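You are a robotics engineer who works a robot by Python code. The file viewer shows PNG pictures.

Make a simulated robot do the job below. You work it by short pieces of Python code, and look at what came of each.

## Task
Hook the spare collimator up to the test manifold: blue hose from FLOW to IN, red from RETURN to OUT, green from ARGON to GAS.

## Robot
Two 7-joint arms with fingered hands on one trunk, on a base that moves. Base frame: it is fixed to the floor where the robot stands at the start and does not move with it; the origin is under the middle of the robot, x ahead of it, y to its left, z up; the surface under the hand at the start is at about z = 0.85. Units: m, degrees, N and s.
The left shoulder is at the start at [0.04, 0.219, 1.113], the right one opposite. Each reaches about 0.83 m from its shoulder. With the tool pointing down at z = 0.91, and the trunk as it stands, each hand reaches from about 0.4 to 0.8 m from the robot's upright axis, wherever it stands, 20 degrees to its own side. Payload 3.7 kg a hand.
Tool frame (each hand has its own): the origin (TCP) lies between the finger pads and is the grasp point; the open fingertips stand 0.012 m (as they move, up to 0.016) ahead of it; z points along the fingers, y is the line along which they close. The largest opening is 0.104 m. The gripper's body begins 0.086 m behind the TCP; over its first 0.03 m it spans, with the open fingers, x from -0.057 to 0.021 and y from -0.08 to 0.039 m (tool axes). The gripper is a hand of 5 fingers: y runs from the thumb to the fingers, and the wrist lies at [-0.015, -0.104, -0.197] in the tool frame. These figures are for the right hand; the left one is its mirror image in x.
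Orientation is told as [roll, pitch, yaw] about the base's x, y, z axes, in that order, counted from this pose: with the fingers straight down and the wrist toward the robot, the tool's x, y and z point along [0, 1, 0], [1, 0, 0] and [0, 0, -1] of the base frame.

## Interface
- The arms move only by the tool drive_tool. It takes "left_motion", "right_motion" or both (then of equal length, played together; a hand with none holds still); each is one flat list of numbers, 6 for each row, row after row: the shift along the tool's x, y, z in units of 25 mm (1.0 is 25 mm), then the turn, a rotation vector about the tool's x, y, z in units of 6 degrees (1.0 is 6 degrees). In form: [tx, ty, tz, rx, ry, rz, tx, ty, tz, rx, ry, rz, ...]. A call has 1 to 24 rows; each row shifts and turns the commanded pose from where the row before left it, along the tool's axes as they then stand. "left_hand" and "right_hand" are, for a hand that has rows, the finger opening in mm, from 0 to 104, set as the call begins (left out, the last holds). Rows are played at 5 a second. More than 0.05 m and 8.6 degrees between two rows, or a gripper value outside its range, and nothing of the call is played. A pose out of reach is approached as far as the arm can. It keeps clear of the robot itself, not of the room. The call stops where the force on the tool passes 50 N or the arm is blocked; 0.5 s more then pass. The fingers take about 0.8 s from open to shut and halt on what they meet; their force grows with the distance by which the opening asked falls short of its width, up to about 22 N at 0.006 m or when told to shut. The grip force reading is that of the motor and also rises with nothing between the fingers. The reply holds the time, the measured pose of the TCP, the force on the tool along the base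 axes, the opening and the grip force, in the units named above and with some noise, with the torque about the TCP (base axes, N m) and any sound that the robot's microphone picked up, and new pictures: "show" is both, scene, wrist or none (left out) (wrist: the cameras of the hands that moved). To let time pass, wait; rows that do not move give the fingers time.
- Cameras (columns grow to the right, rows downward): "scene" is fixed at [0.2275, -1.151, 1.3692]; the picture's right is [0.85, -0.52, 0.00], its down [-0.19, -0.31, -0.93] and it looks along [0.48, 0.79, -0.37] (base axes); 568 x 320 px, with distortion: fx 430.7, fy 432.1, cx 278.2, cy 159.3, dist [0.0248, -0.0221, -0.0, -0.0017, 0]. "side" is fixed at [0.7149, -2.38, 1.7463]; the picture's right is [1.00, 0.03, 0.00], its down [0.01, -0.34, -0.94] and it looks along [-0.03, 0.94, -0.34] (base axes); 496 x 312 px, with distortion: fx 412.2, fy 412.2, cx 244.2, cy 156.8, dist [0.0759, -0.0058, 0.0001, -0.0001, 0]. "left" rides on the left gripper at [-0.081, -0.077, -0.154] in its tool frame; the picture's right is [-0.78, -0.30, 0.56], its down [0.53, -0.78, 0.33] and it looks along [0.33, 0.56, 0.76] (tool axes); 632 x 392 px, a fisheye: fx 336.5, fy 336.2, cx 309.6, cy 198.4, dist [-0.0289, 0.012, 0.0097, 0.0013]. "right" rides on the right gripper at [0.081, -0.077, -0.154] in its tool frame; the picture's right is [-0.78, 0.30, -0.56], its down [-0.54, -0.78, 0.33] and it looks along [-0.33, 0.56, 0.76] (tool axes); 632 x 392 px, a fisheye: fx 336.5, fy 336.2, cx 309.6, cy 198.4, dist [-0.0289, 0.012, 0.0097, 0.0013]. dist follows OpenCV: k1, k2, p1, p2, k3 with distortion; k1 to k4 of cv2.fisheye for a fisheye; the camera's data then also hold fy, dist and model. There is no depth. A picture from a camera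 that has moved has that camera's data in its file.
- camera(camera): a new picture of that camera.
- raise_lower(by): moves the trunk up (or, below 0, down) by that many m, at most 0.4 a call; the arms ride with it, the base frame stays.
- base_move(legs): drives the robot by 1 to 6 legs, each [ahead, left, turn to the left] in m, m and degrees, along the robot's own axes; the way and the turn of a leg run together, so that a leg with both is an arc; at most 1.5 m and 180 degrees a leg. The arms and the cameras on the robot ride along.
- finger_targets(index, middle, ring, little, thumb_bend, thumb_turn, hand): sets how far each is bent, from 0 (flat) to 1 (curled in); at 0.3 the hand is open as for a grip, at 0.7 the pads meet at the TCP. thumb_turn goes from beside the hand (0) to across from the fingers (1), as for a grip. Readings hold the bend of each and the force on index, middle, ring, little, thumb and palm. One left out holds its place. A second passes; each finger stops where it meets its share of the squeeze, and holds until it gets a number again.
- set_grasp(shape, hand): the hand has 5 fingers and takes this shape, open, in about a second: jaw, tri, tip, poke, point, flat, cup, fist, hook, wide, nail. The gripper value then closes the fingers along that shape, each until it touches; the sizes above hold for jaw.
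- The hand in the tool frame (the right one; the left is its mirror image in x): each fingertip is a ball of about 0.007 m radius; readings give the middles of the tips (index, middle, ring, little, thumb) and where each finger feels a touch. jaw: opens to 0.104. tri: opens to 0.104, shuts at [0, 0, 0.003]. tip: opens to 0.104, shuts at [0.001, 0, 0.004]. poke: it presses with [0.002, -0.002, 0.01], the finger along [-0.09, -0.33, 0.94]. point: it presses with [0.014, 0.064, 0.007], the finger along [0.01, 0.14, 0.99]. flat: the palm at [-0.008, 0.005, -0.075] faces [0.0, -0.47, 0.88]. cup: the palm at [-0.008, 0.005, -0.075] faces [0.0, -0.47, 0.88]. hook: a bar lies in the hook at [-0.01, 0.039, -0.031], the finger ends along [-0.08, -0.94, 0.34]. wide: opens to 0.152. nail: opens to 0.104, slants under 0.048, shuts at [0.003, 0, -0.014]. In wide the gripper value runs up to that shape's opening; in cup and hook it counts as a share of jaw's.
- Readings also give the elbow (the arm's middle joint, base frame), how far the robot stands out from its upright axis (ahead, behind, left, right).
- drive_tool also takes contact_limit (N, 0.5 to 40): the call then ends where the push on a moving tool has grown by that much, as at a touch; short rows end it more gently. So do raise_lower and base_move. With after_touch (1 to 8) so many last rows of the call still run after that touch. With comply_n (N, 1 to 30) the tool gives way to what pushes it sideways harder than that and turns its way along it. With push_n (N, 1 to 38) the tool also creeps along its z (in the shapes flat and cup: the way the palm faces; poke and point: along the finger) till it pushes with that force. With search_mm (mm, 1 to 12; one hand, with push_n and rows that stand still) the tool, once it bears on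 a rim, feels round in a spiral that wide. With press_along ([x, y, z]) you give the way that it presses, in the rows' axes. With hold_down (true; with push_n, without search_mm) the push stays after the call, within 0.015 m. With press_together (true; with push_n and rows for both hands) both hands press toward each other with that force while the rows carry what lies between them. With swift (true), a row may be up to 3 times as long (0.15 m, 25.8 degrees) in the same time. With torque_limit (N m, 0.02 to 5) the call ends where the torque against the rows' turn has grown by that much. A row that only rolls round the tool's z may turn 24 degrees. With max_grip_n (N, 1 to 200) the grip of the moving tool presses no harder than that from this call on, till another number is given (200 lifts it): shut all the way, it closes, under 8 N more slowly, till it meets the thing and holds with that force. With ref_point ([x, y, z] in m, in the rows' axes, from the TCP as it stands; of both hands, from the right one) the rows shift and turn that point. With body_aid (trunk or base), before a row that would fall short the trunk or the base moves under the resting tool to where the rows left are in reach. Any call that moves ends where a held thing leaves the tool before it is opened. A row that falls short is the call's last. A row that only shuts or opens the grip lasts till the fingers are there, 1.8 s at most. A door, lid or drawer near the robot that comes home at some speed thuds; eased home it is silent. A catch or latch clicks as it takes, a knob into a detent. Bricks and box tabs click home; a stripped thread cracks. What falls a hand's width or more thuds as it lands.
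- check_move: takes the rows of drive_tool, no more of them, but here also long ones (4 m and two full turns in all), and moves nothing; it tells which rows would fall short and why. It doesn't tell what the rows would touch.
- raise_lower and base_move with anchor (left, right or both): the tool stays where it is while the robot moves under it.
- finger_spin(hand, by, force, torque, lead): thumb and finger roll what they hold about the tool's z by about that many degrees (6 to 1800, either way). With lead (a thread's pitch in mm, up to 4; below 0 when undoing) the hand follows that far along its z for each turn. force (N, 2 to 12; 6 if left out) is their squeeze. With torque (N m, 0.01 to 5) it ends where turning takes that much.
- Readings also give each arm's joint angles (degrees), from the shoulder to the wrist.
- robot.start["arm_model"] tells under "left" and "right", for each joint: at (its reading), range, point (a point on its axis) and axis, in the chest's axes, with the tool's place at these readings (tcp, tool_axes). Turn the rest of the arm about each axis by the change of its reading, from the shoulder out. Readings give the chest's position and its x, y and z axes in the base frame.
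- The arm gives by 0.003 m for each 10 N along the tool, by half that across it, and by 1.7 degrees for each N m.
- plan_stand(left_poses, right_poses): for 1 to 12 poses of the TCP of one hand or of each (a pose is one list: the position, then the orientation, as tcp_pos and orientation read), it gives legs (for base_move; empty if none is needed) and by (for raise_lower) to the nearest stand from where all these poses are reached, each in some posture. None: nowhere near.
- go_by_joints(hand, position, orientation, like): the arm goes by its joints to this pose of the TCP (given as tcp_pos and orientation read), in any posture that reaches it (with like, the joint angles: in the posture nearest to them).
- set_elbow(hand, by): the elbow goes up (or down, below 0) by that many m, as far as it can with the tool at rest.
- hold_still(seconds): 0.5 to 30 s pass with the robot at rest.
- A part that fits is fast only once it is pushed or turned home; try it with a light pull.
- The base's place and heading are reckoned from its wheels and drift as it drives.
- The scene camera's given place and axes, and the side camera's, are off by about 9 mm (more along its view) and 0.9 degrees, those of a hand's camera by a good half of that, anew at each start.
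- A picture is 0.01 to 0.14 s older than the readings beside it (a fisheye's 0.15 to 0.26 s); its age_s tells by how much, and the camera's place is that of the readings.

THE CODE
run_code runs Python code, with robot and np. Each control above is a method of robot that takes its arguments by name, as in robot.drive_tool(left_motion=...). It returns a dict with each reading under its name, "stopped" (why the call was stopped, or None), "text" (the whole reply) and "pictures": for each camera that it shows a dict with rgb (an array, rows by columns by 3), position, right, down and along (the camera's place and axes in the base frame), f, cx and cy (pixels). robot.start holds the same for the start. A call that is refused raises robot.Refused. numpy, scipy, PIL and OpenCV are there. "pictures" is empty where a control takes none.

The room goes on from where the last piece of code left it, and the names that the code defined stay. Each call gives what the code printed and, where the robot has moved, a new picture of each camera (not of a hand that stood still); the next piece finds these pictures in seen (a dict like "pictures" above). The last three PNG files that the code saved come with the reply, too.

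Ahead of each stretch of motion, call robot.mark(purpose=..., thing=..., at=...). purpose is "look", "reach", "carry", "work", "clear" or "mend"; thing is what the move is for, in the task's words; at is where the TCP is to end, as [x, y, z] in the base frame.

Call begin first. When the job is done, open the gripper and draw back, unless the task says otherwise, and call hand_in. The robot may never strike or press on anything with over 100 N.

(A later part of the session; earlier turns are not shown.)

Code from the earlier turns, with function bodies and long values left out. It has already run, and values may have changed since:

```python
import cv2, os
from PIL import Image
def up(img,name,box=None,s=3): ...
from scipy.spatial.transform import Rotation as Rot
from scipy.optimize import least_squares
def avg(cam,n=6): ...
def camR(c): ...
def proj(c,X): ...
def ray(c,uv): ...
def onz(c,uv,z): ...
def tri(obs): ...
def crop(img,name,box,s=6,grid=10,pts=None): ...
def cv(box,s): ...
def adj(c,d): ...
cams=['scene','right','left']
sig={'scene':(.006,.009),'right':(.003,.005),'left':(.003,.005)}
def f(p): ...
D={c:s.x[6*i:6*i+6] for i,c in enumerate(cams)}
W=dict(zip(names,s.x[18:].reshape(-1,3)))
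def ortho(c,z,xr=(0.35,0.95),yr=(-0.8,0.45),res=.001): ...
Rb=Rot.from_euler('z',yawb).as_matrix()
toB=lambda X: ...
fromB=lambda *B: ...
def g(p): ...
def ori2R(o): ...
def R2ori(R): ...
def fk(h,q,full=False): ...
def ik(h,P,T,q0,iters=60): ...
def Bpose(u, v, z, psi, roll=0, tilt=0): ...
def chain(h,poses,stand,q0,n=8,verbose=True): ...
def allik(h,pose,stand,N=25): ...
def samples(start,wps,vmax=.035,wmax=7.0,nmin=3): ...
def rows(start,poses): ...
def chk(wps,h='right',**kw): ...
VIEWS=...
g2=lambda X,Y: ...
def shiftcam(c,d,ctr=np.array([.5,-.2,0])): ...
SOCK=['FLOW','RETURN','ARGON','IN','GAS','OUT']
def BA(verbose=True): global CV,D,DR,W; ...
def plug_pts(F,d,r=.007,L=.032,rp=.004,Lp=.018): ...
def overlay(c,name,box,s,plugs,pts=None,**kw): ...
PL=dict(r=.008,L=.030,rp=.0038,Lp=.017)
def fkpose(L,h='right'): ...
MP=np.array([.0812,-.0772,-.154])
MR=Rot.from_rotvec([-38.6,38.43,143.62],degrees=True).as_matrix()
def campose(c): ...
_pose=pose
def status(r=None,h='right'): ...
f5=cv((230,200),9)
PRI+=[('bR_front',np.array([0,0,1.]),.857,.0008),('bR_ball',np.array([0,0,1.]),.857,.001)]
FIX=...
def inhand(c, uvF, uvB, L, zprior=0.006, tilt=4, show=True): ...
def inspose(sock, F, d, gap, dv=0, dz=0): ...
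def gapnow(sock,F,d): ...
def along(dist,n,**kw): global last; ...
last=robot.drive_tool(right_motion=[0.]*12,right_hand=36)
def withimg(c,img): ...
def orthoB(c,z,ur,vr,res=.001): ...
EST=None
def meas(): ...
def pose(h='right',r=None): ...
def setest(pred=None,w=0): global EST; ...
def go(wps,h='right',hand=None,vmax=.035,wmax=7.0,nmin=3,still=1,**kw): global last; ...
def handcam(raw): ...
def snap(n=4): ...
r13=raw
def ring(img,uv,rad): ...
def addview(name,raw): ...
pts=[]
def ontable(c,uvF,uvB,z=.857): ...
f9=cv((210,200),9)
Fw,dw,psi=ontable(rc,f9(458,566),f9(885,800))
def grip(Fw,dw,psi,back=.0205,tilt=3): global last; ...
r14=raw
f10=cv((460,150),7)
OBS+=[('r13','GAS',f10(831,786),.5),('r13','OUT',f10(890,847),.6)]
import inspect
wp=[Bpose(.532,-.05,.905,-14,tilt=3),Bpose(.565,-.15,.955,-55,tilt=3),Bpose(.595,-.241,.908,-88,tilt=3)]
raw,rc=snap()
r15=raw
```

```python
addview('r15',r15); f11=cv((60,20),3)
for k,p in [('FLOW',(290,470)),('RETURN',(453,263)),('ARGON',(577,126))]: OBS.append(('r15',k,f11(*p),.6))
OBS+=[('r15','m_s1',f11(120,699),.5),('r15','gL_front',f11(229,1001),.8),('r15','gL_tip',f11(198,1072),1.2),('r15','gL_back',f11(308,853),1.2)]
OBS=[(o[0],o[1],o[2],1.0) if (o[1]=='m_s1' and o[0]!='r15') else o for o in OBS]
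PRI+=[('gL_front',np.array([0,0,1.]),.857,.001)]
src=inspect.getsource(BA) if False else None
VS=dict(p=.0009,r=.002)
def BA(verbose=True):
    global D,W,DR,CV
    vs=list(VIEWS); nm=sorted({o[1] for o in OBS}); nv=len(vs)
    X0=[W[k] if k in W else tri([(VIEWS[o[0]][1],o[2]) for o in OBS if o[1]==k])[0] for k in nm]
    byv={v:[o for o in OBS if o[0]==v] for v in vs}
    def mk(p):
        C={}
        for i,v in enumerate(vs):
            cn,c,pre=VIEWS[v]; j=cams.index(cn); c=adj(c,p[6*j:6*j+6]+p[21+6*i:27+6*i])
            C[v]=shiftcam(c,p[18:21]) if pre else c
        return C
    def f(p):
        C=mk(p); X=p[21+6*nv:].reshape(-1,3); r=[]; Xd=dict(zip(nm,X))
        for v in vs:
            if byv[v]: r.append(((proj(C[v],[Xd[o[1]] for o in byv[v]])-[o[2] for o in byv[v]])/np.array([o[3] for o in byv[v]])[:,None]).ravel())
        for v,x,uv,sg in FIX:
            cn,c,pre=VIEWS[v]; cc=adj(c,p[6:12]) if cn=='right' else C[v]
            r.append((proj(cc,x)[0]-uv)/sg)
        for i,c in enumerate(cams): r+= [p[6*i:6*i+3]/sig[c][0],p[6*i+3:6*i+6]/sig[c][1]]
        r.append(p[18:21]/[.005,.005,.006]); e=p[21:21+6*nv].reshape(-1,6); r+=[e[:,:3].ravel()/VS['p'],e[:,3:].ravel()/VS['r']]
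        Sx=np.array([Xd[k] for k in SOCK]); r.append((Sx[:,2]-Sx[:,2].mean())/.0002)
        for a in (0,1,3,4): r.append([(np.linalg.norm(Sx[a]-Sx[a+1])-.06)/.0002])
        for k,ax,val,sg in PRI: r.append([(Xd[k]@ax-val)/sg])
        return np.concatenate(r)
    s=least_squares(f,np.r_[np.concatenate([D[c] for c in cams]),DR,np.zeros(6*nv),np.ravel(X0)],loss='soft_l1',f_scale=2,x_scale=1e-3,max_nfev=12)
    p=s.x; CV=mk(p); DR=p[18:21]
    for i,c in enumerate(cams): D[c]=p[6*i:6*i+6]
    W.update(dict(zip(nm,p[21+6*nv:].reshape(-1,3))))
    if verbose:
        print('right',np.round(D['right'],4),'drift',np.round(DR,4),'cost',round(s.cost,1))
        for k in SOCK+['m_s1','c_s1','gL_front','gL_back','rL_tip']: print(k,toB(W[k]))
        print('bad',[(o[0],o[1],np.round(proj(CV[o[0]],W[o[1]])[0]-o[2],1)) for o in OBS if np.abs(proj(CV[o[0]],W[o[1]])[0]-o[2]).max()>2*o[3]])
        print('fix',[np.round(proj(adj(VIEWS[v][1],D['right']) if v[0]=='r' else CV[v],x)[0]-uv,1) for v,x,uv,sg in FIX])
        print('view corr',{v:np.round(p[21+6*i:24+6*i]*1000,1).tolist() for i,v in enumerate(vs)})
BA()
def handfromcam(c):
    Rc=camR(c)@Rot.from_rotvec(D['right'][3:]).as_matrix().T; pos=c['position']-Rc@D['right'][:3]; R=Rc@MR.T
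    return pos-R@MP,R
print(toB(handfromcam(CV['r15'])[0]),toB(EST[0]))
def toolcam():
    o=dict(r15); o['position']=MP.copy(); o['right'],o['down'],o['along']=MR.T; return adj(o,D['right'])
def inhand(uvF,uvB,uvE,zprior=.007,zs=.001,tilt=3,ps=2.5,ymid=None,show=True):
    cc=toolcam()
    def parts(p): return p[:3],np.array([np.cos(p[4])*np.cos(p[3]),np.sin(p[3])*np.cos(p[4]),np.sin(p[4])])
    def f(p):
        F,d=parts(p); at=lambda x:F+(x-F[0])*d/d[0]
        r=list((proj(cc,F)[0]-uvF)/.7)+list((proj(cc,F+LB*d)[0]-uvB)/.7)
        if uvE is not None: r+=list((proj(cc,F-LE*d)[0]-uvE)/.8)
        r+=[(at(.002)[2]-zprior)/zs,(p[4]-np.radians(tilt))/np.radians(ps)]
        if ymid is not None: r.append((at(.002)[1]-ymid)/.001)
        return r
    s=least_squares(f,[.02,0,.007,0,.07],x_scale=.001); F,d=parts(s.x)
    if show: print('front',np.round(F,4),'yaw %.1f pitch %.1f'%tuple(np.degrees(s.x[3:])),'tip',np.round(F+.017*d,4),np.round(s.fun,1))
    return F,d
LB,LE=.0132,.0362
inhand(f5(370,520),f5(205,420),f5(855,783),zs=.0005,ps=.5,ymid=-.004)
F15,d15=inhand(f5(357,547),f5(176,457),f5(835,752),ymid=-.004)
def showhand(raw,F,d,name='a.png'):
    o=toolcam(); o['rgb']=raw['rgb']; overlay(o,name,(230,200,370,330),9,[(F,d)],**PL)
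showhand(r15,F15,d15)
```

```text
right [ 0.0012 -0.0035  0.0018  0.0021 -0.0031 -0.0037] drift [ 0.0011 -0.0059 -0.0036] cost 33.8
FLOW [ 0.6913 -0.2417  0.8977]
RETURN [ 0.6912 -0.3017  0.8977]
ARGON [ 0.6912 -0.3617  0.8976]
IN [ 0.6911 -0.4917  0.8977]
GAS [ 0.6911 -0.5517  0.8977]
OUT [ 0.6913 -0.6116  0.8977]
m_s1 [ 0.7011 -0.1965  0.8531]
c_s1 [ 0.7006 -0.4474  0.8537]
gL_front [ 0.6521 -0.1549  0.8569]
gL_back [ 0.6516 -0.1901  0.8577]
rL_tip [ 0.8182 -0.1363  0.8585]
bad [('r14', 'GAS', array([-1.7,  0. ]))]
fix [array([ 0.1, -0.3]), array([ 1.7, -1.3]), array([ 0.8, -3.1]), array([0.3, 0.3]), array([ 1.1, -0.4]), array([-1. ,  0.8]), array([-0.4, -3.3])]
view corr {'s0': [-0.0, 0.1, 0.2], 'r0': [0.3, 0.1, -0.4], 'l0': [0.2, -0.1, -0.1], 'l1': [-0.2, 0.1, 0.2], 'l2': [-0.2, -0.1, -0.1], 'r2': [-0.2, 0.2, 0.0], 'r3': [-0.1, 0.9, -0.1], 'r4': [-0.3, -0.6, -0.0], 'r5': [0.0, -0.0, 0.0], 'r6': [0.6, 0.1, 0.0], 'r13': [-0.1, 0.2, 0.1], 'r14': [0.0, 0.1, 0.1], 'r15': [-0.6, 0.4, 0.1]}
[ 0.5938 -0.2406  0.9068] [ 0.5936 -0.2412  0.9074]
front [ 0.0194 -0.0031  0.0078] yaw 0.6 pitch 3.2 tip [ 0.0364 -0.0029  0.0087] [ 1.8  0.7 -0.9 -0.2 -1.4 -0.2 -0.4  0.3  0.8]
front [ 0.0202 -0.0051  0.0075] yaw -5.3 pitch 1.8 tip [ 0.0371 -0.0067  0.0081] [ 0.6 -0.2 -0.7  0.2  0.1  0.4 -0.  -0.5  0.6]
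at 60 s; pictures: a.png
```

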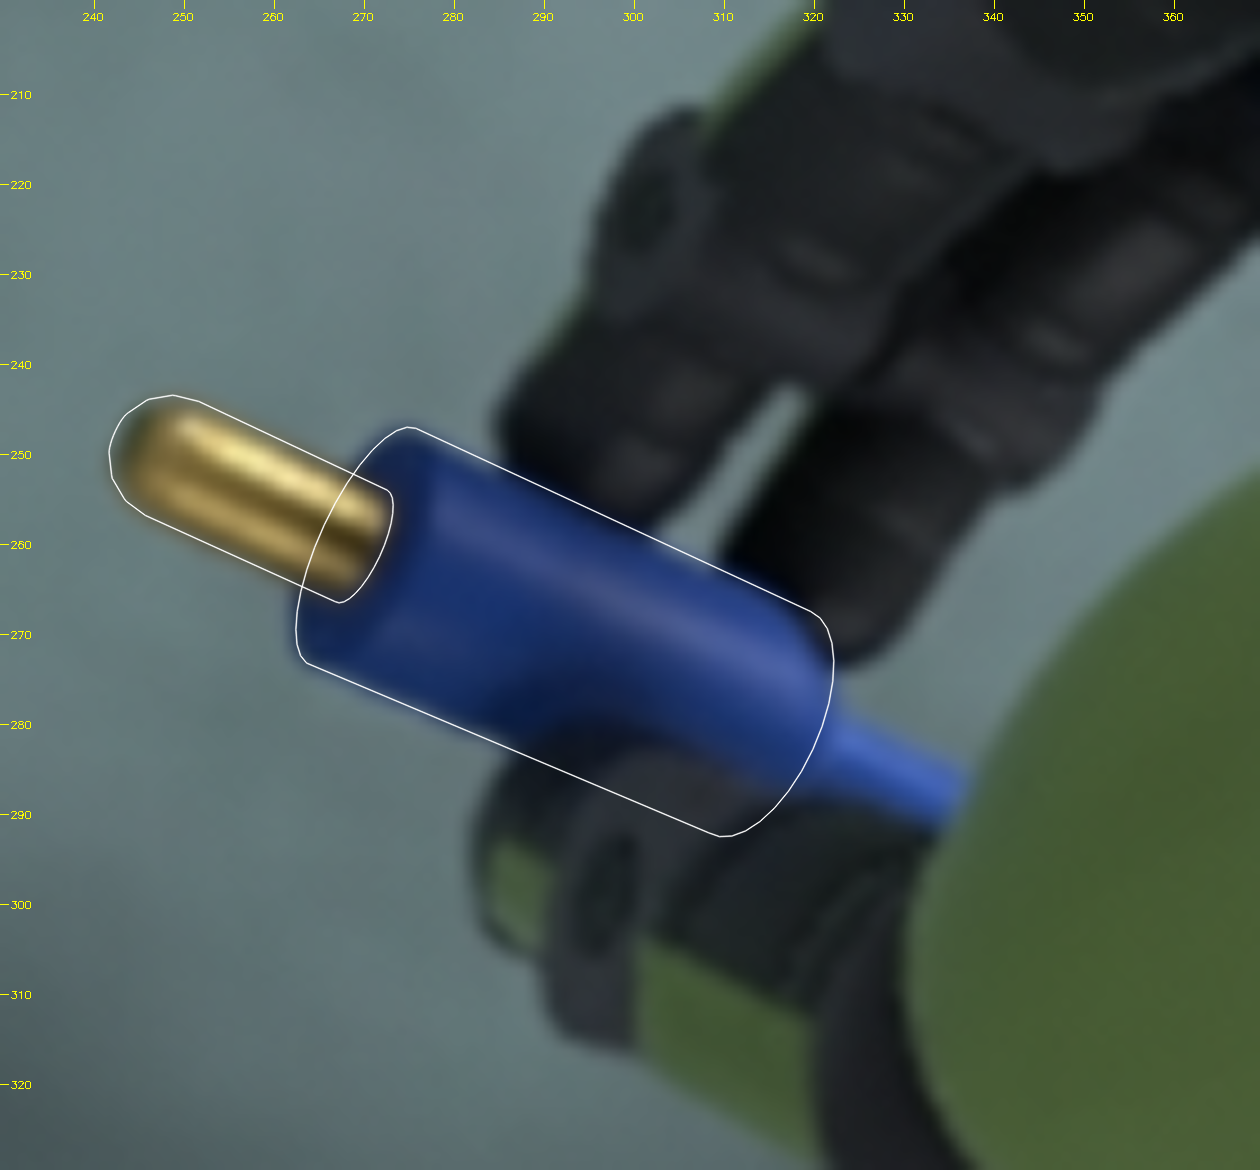

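```python
AX=fromB(1,0,0); EST=handfromcam(CV['r15'])
F_,d_=F15,d15
go([inspose('FLOW',F_,d_,.035,dz=.0007),inspose('FLOW',F_,d_,.022,dz=.0007)],vmax=.014); gapnow('FLOW',F_,d_)
robot.mark(purpose='work',thing='blue hose into FLOW',at=[float(x) for x in inspose('FLOW',F_,d_,0)[0]])
go([inspose('FLOW',F_,d_,.0,dz=.0007)],vmax=.003,contact_limit=4.0,still=0); gapnow('FLOW',F_,d_); print(toB(last['right_wrist_torque']))
raw,rc=snap(); r16=raw
crop(raw['rgb'],'a.png',(140,160,370,340),6,10,proj(rc,[W[k] for k in ['FLOW','m_fl','m_s1','m_s0']]))
```

```text
right B [ 0.6498 -0.2455  0.9055] ori [1.7, 0.2, -95.3] F [ 0.1 -0.8  0.5] w 0.0091 gf 15.6 ff [5.4, 9.2, 0.1, 0.0, 13.3, 0.0] q [  94.   22. -119.   95.  -98.   98.  -11.] stop None t 61.7
  > right_touch: [[0.0086, 0.0026, 0.0039], [-0.0084, 0.0042, 0.0042], -, -, [0.0003, -0.0103, 0.004]]
front rel socket [-0.0208 -0.0006  0.0009] tip [-0.0038 -0.0007  0.0009]
right B [ 0.6528 -0.2463  0.9058] ori [1.7, 0.2, -95.4] F [-2.1 -1.2  0.2] w 0.0087 gf 18.7 ff [6.5, 13.5, 0.0, 0.0, 16.3, 0.0] q [  94.   22. -119.   94.  -98.   98.  -12.] stop stopped in row 4 (right hand): the force on the tool changed by as much as was asked; the commanded pose now lies on the row's line, as far along as the tool got t 63.1
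  > right_touch: [[0.0086, 0.0034, 0.0037], [-0.0076, 0.0037, 0.0049], -, -, [0.0005, -0.0121, 0.0045]]
front rel socket [-0.0177 -0.0015  0.0012] tip [-0.0007 -0.0015  0.0012]
[0.   0.   0.02]
at 63 s; pictures: scene, right, side, a.png
```

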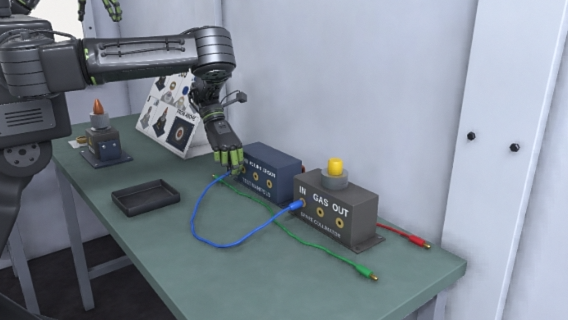

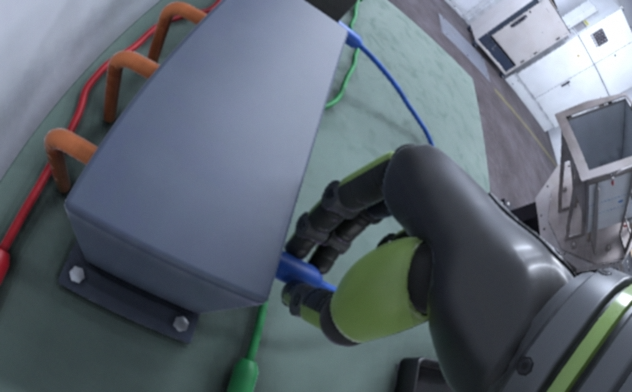

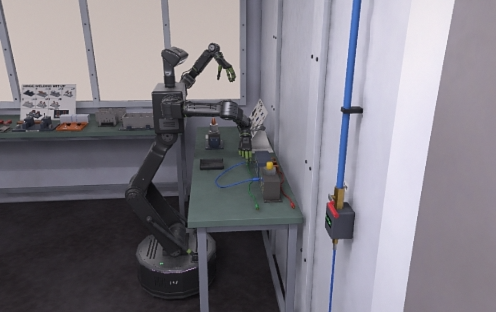

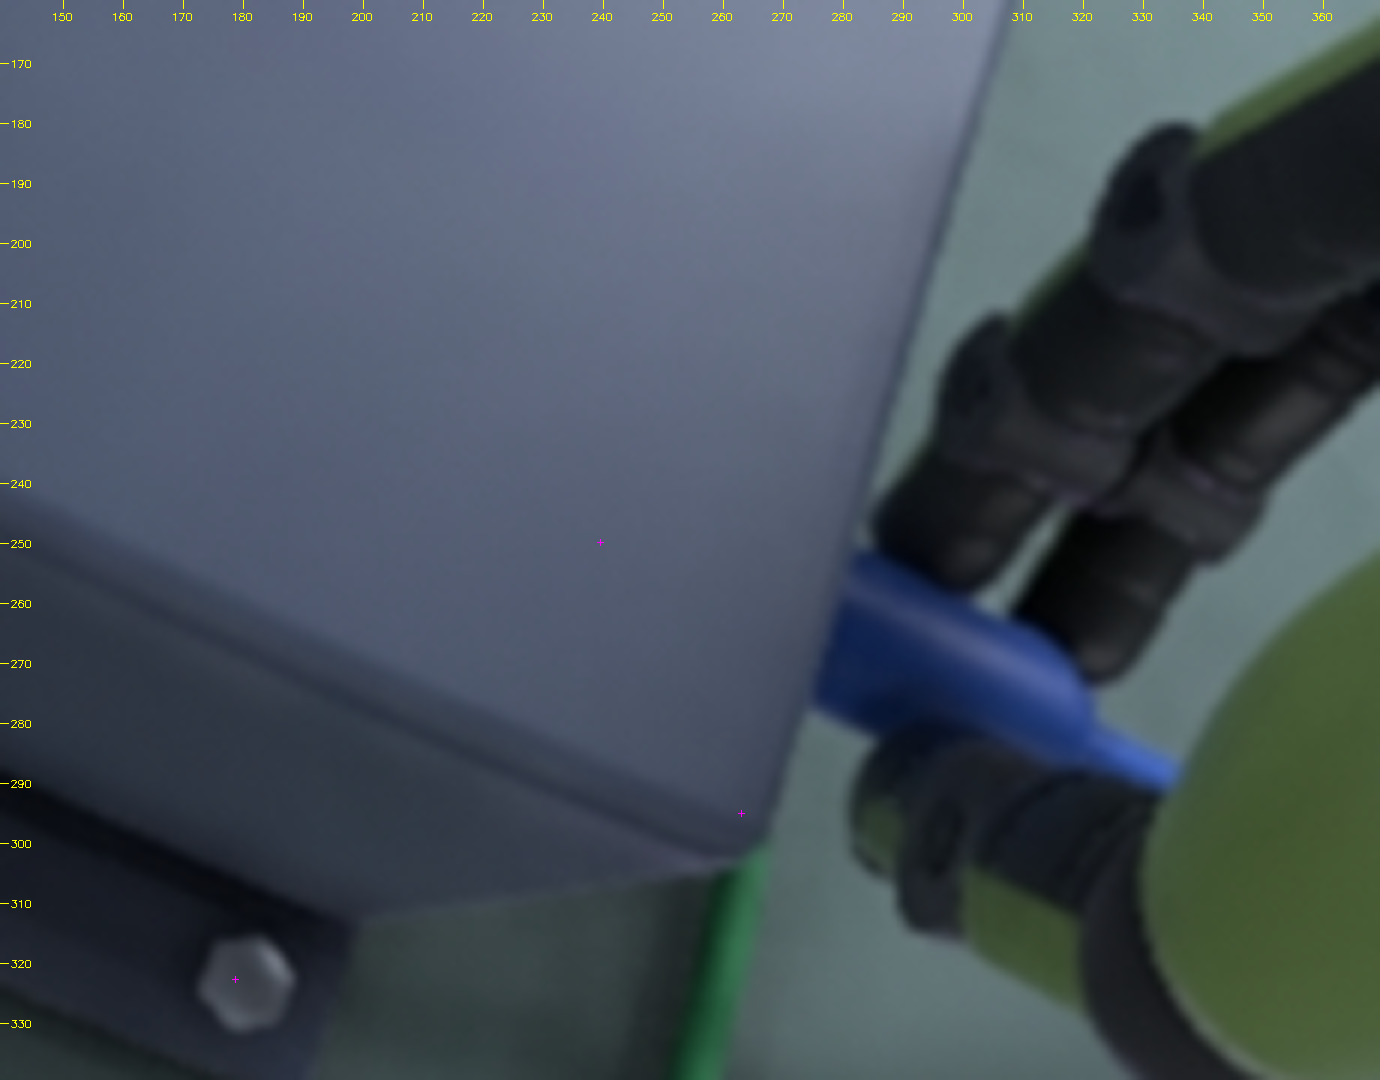

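```python
def search(push=16,mm=4):
    global last
    P,R=pose()
    last=robot.drive_tool(right_motion=[0]*18,push_n=push,search_mm=mm,press_along=[float(x) for x in R.T@AX]); setest(); status(); print(last.get('right_mean force'),toB(last['right_wrist_torque']),last['right_fingertips'])
search(); gapnow('FLOW',F_,d_)
raw,rc=snap(); r17=raw
crop(raw['rgb'],'a.png',(140,160,370,340),6,10,proj(rc,[W[k] for k in ['FLOW','m_fl','m_s1','m_s0']]))
s14=avg('scene',4); overlay(withimg(CV['s0'],s14),'b.png',(215,150,265,190),20,[(W['FLOW']-.005*AX,AX)],**PL)
l4=avg('left',4); overlay(adj(l4,D['left']),'c.png',(410,0,490,70),14,[(W['FLOW']-.005*AX,AX)],**PL)
```

```text
right B [ 0.6668 -0.2459  0.9084] ori [-3.4, -1.1, -94.0] F [-6.7  0.7  3.7] w 0.0071 gf 21.8 ff [6.7, 11.9, 0.0, 0.0, 17.8, 0.0] q [  93.   20. -118.   86.  -95.  100.  -21.] stop stopped in row 3 (right hand): it sank and bears again, or is held from two sides; the commanded pose is now the measured one t 68.8
  > right_touch: [[0.0068, 0.0027, 0.0055], [-0.0033, 0.0036, 0.0081], -, -, [-0.0027, -0.0096, 0.006]]
  > the right tool went since the first touch: [0.0142, 0.0019, 0.0027]
[-7.53, -0.83, 0.38] [-0.0167  0.032   0.01  ] [[0.008, 0.0073, 0.0029], [-0.0064, 0.008, 0.0024], [-0.0253, -0.0049, -0.065], [-0.0369, -0.0057, -0.0694], [-0.0032, -0.0135, 0.0023]]
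front rel socket [-0.0045 -0.0007  0.0018] tip [ 0.0124 -0.0003  0.0003]
at 69 s; pictures: scene, right, side, a.png, b.png, c.png
```

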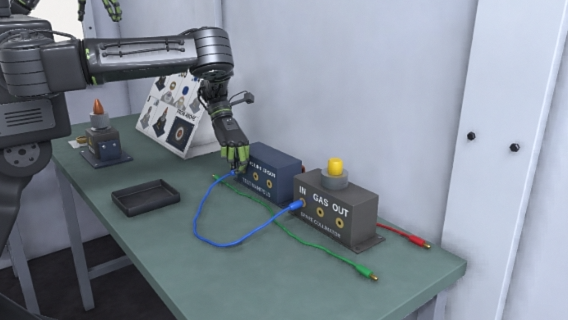

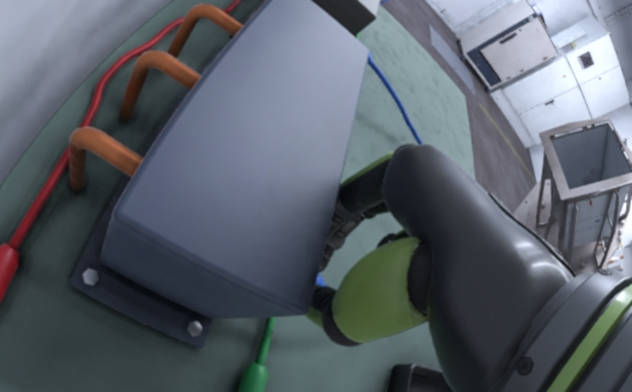

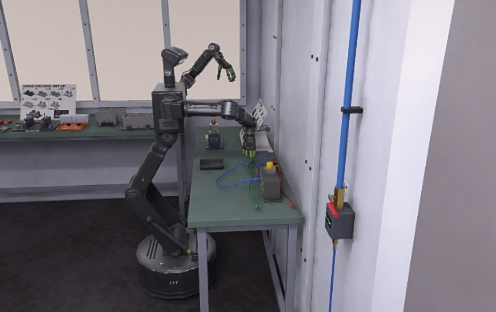

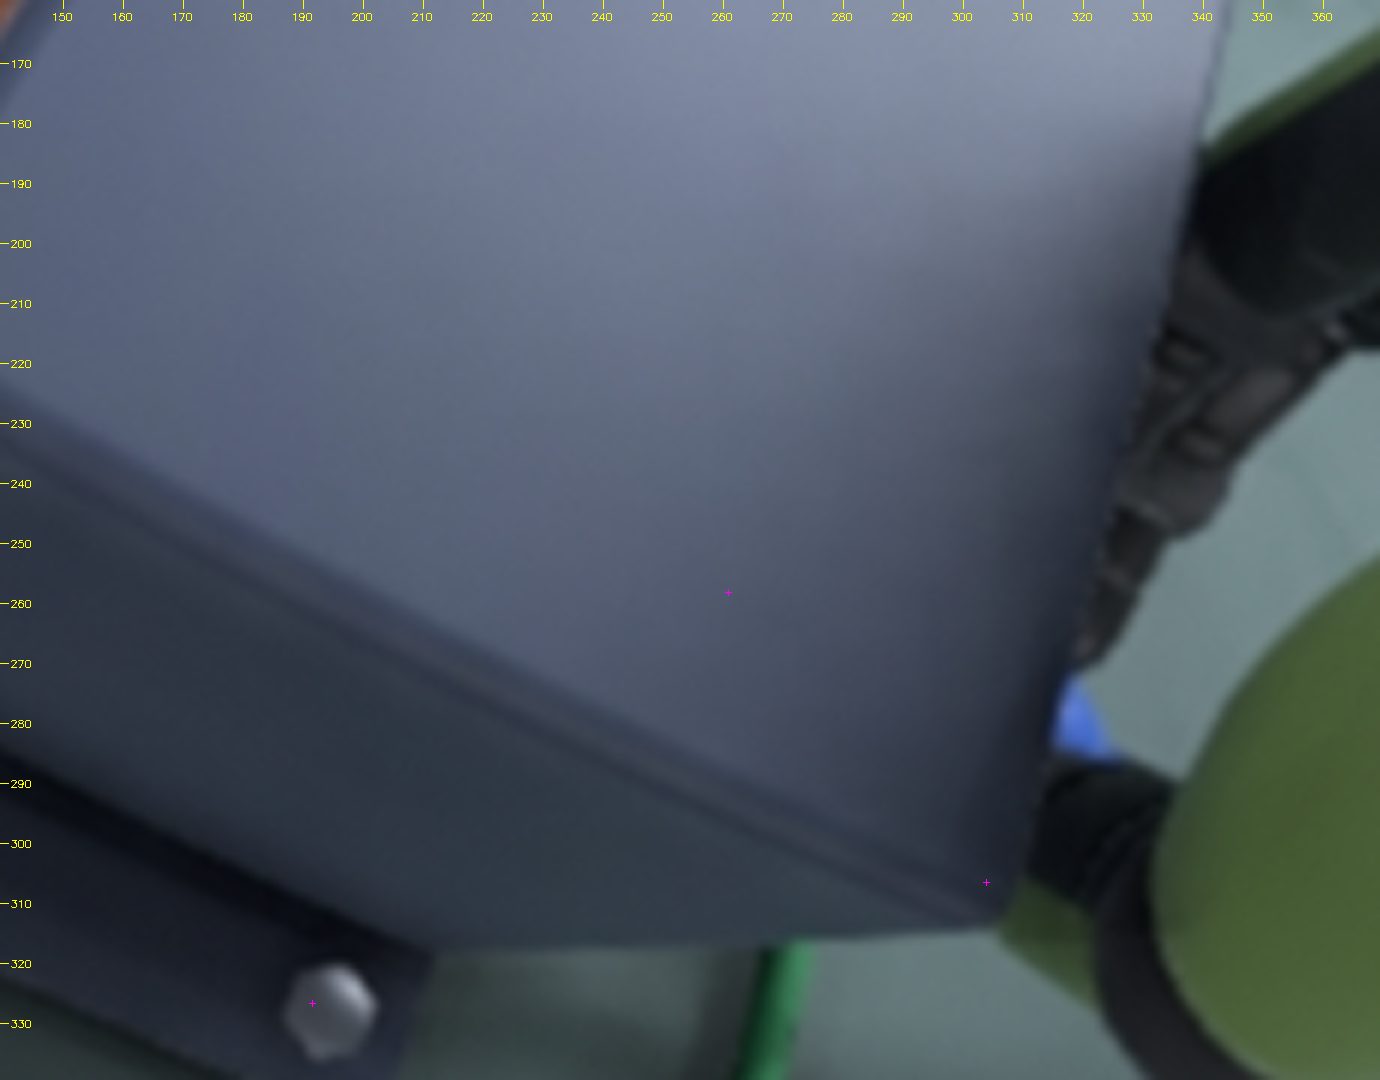

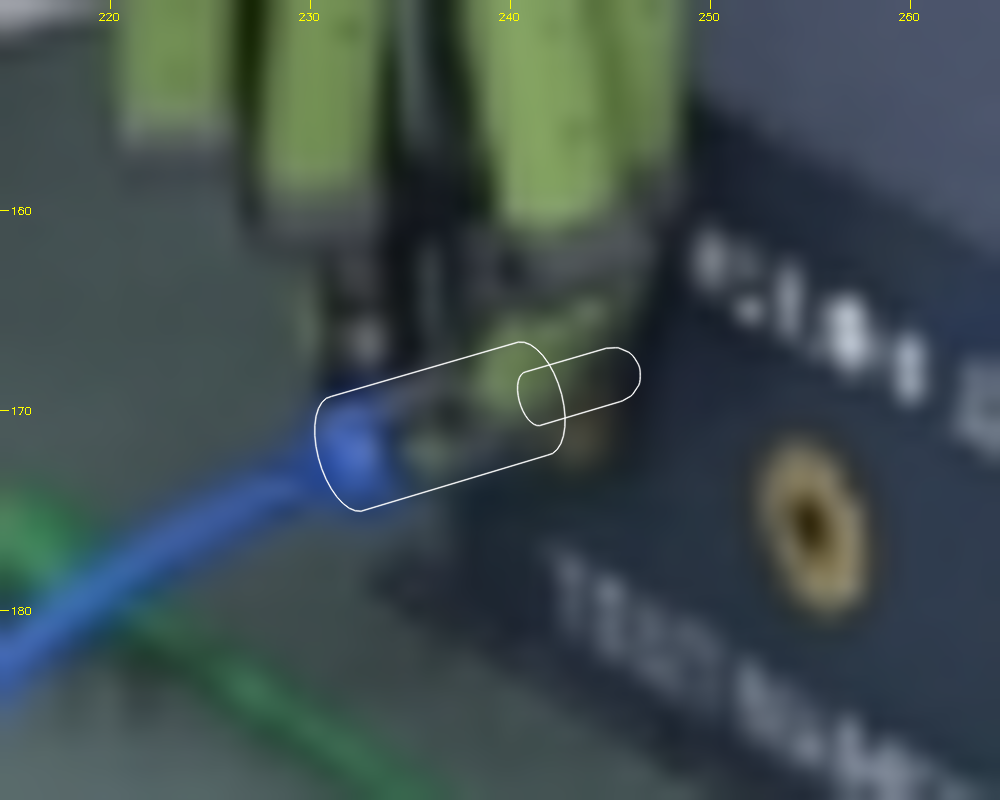

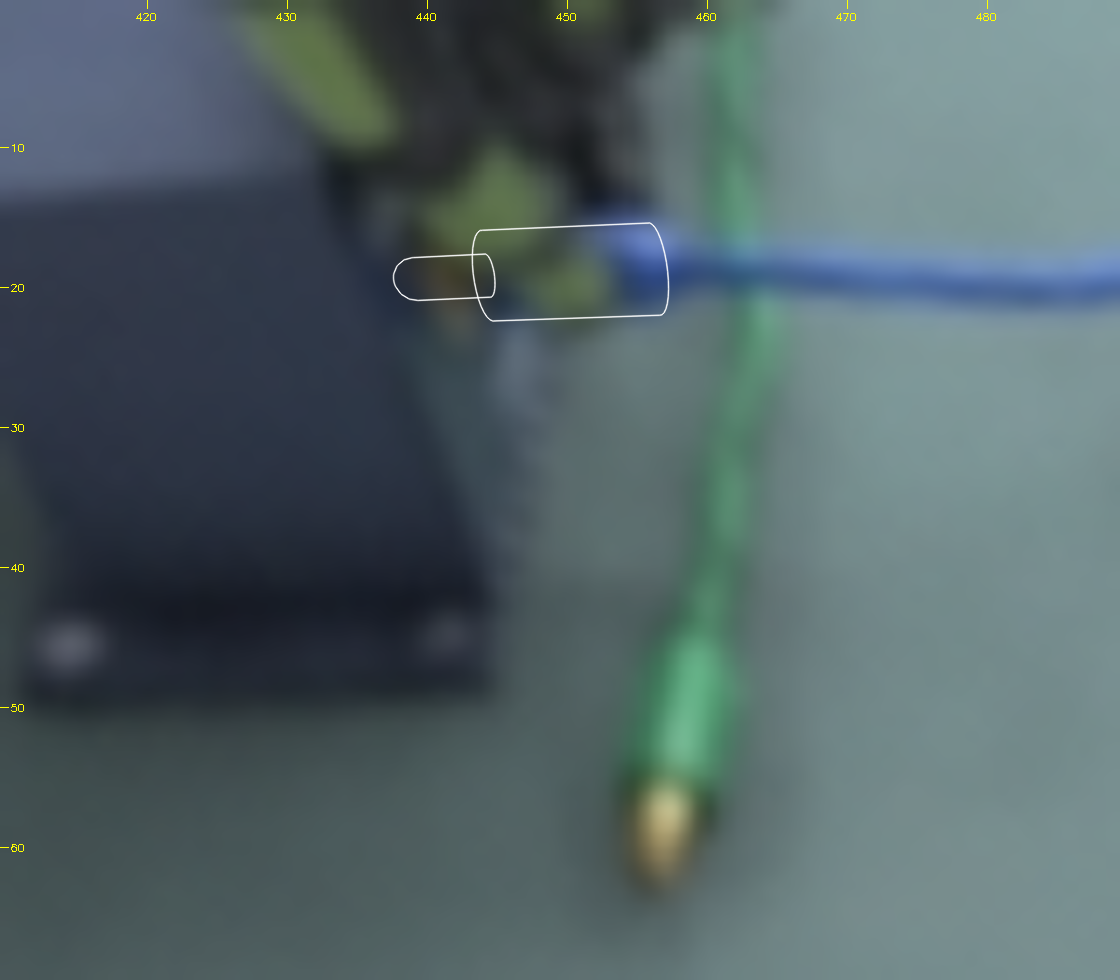

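```python
def release(back=.004,w=36):
    global last
    P,R=pose(); a_=-R.T@AX/.025*back
    last=robot.drive_tool(right_motion=[float(x) for x in list(a_)+[0,0,0]]+[0.]*6,right_hand=w); setest(); status()
robot.mark(purpose='clear',thing='blue hose',at=[float(x) for x in fromB(.61,-.225,.965)])
release()
b=toB(pose()[0])
go([Bpose(b[0]-.012,b[1],b[2]+.025,-92,tilt=0),Bpose(.612,-.228,.965,-78,tilt=3)],vmax=.02,still=2)
raw,rc=snap(); r18=raw
p=proj(rc,W['FLOW'])[0].astype(int)
overlay(rc,'a.png',(p[0]-40,p[1]-40,p[0]+80,p[1]+70),10,[(W['FLOW']-.005*AX,AX)],proj(rc,[W[k] for k in ['FLOW']]),**PL); print(p)
```

```text
right B [ 0.6657 -0.2475  0.9082] ori [-3.2, -1.0, -94.1] F [-0.5  0.1 -0.2] w 0.0344 gf 0.1 ff [0.0, 0.0, 0.0, 0.0, 0.1, 0.0] q [  94.   20. -119.   87.  -95.  100.  -20.] stop None t 69.7
right B [ 0.6123 -0.2276  0.9649] ori [3.1, 0.0, -77.9] F [-0.8 -0.5  0.2] w 0.0347 gf 0.1 ff [0.1, 0.0, 0.1, 0.0, 0.1, 0.0] q [ 102.   25. -117.  114. -100.  101.  -14.] stop None t 71.7
[191 199]
at 72 s; pictures: scene, right, side, a.png
```

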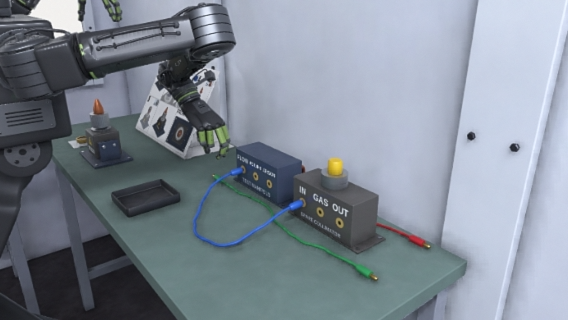

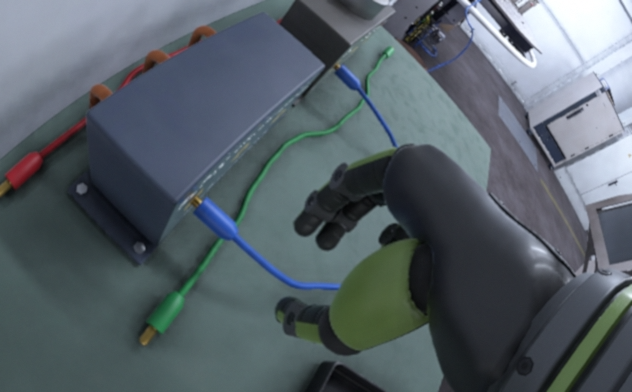

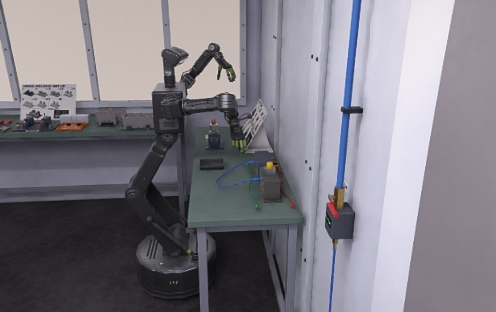

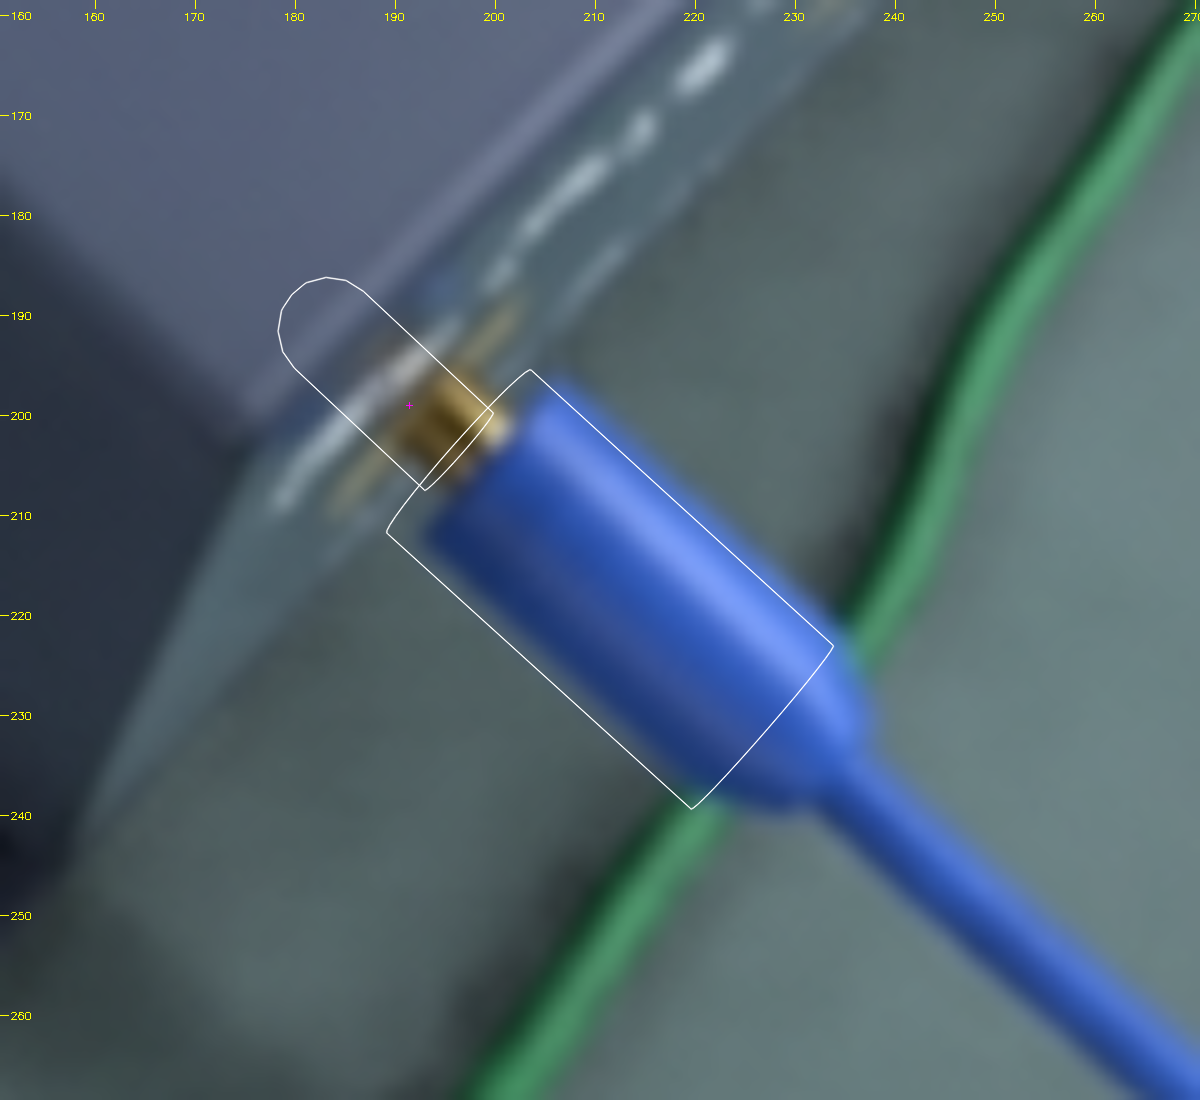

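```python
EST=(EST[0]+fromB(.001,0,0),EST[1])
robot.mark(purpose='work',thing='blue hose, press home in FLOW',at=[float(x) for x in fromB(.667,-.2417,.9)])
v0=toB(W['FLOW'])[1]
go([Bpose(.66,v0,.925,-89,tilt=4),Bpose(.667,v0,.9,-90,tilt=4)],vmax=.02,still=0)
last=robot.drive_tool(right_motion=[0.]*12,right_hand=0); setest(); status(); print(last['right_fingertips'])
sA=avg('scene',4); lA=avg('left',4); rA=avg('right',4)
def push(dist,n,limit,still=2):
    global last
    P,R=pose(); t=R.T@AX*dist/n/.025
    kw=dict(contact_limit=limit) if limit else {}
    last=robot.drive_tool(right_motion=[float(x) for x in list(t)+[0,0,0]]*n+[0.]*6*still,**kw); setest(); status()
    print(last.get('right_mean force'),toB(last['right_wrist_torque']),last['right_fingertips'])
push(.021,7,30)
sB=avg('scene',4); lB=avg('left',4); rB=avg('right',4)
Image.fromarray(np.hstack([crop(x['rgb'],None,(215,150,255,190),17) for x in (sA,sB)])).save('a.png')
Image.fromarray(np.hstack([crop(x['rgb'],None,(430,0,480,40),14) for x in (lA,lB)])).save('b.png')
Image.fromarray(np.hstack([crop(x['rgb'],None,(170,220,360,350),4) for x in (rA,rB)])).save('c.png')
```

```text
right B [ 0.6656 -0.243   0.9001] ori [3.8, 0.0, -90.1] F [ 0.1 -0.1  0.2] w 0.0347 gf 0.1 ff [0.0, 0.0, 0.0, 0.0, 0.0, 0.0] q [  93.   22. -119.   95. -103.   96.  -14.] stop None t 73.4
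right B [ 0.6639 -0.2441  0.8998] ori [3.8, 0.1, -90.1] F [-1.3  0.2 -0.1] w 0.008 gf 22.2 ff [10.0, 10.5, 0.1, 0.0, 20.7, 0.0] q [  93.   22. -119.   95. -103.   96.  -14.] stop None t 75.3
  > right_touch: [[0.0094, 0.0064, 0.0025], [-0.0082, 0.0058, 0.0025], -, -, [0.0006, -0.0094, 0.0016]]
[[0.0086, 0.0101, 0.0039], [-0.0084, 0.0098, 0.0044], [-0.0257, -0.0069, -0.0622], [-0.0355, -0.0084, -0.0673], [0.0, -0.0135, 0.0039]]
right B [ 0.6751 -0.243   0.8981] ori [3.3, -0.1, -90.6] F [-22.1  -2.1  -1. ] w 0.0079 gf 22.0 ff [20.0, 9.6, 0.0, 0.0, 19.1, 0.0] q [  92.   20. -119.   90. -102.   96.  -17.] stop None t 77.2
  > right_touch: [[0.0092, 0.0061, 0.0003], [-0.0079, 0.007, 0.0015], -, -, [-0.0038, -0.0082, 0.0007]]
[-21.16, -4.33, -0.16] [ 0.0121 -0.2628 -0.33  ] [[0.0086, 0.0101, 0.0039], [-0.0084, 0.0098, 0.0044], [-0.0262, -0.005, -0.0652], [-0.0375, -0.0063, -0.0709], [-0.0054, -0.0126, 0.002]]
at 77 s; pictures: scene, right, left, side, a.png, b.png, c.png
```

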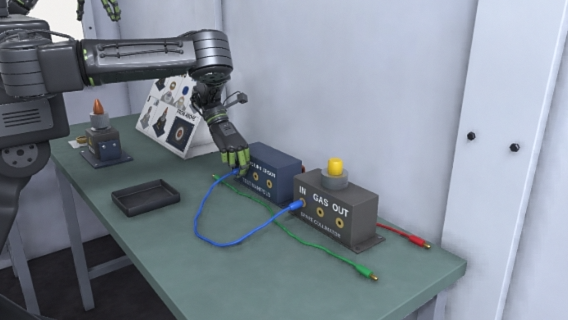

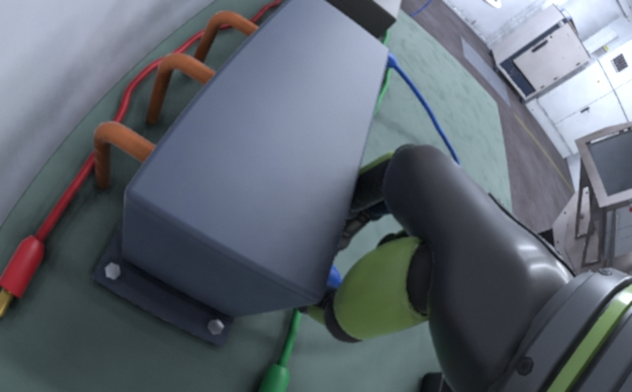

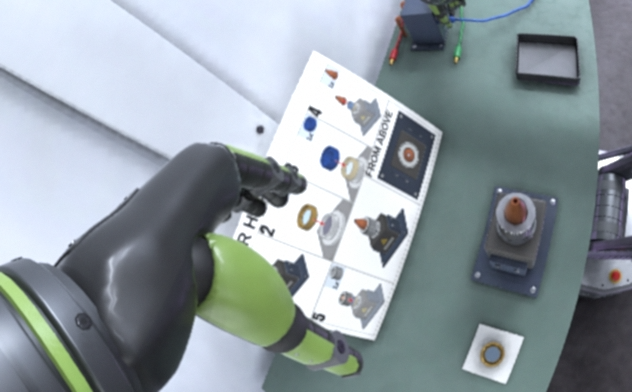

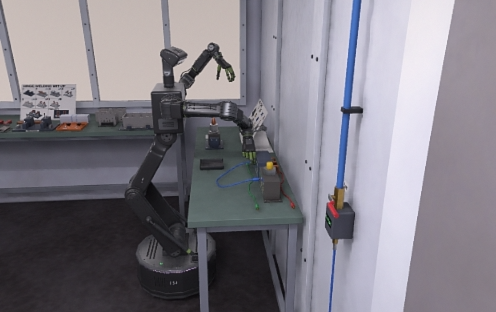

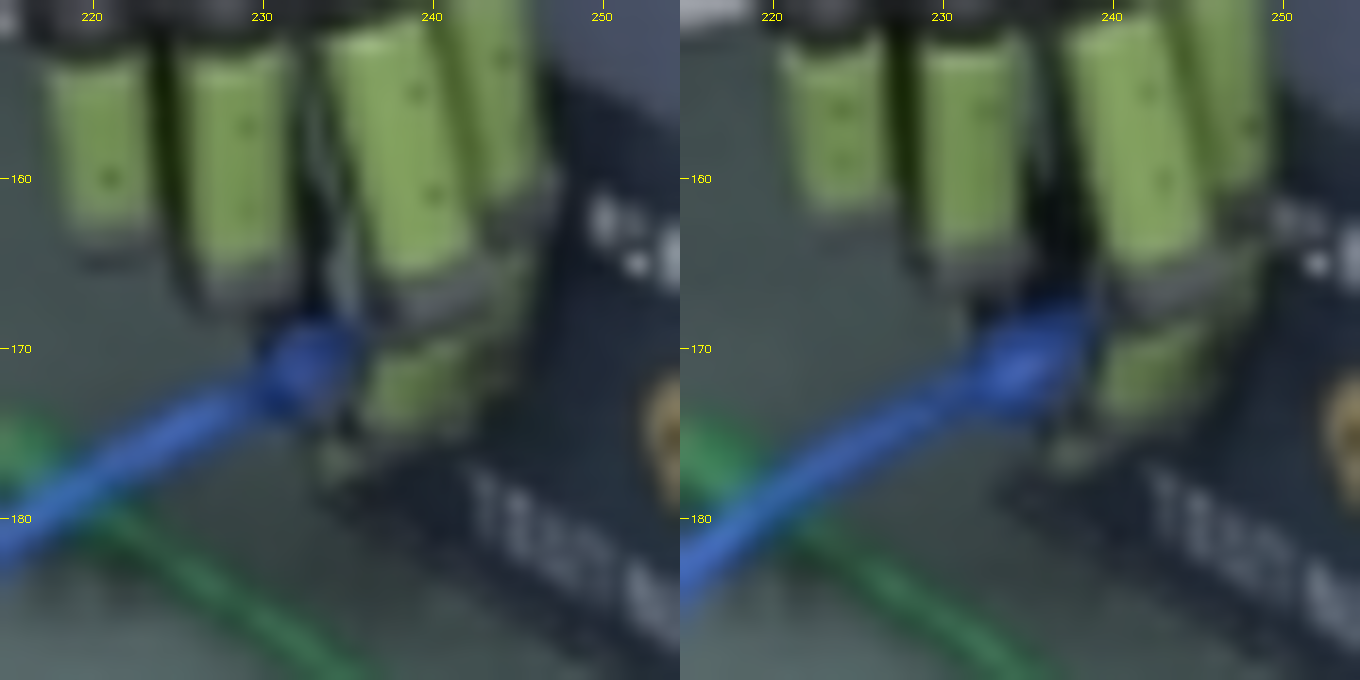

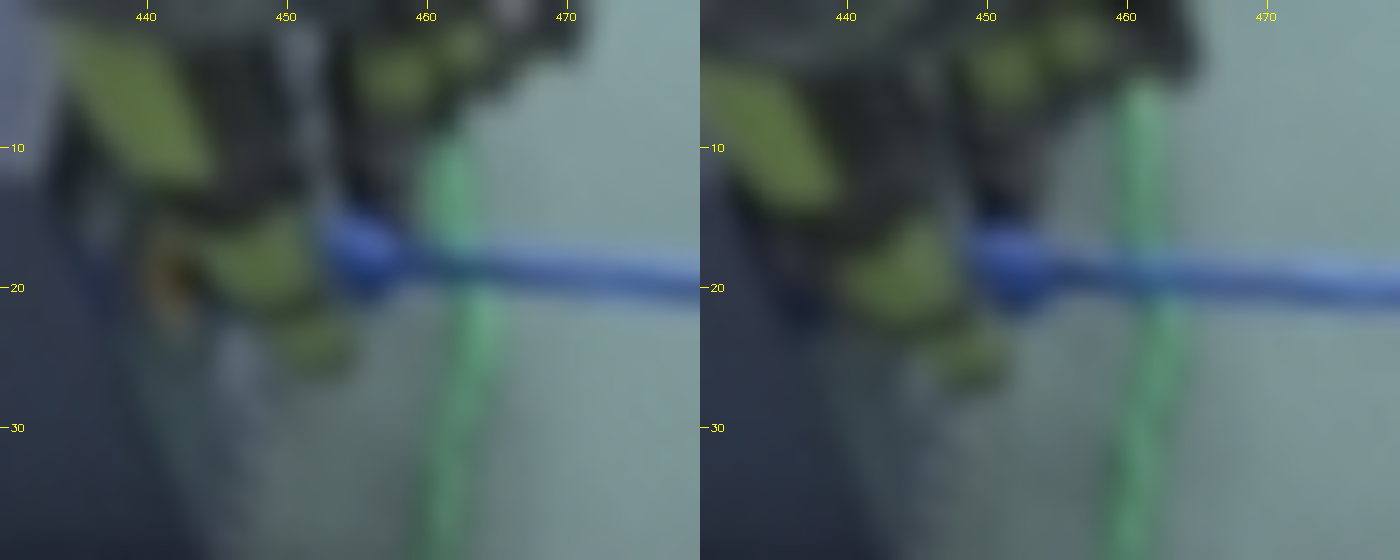

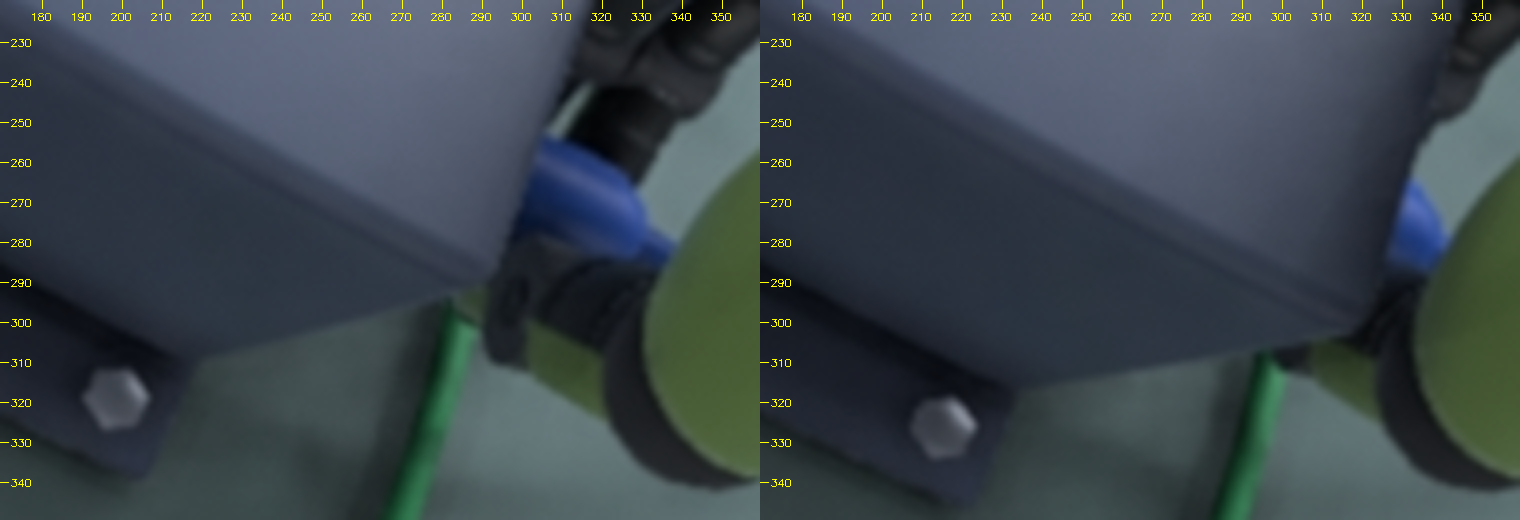

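```python
robot.mark(purpose='clear',thing='blue hose',at=[float(x) for x in fromB(.612,-.28,.965)])
release(.011,34)
setest(); b=toB(pose()[0])
go([Bpose(b[0]-.015,b[1],b[2]+.03,-90,tilt=4),Bpose(.612,-.275,.97,-82,tilt=4)],vmax=.02,still=2)
raw,rc=snap(); r19=raw
def seatview(raw,rc,sock,name,gap=0):
    p=proj(rc,W[sock])[0].astype(int); x0,y0=max(p[0]-40,0),max(p[1]-40,0)
    overlay(rc,name,(x0,y0,x0+120,y0+110),8,[(W[sock]-gap*AX,AX)],proj(rc,[W[sock]]),**PL)
seatview(raw,rc,'FLOW','a.png'); seatview(raw,rc,'IN','b.png')
```

```text
right B [ 0.6742 -0.2406  0.8992] ori [4.0, -0.0, -89.9] F [-1.4  1.3  0. ] w 0.0306 gf 0.0 ff [2.0, 0.1, 0.0, 0.0, 0.0, 0.1] q [  93.   21. -119.   92. -103.   96.  -15.] stop None t 78.1
  > right_touch: [[0.0179, 0.0363, -0.0343], -, -, -, -]
right B [ 0.6133 -0.2743  0.9698] ori [3.9, -0.0, -82.0] F [-0.3  0.6 -0.3] w 0.0329 gf 0.1 ff [0.0, 0.1, 0.0, 0.1, 0.0, 0.1] q [ 104.   33. -119.  117. -102.  100.  -15.] stop None t 80.1
at 80 s; pictures: scene, right, left, side, a.png, b.png
```

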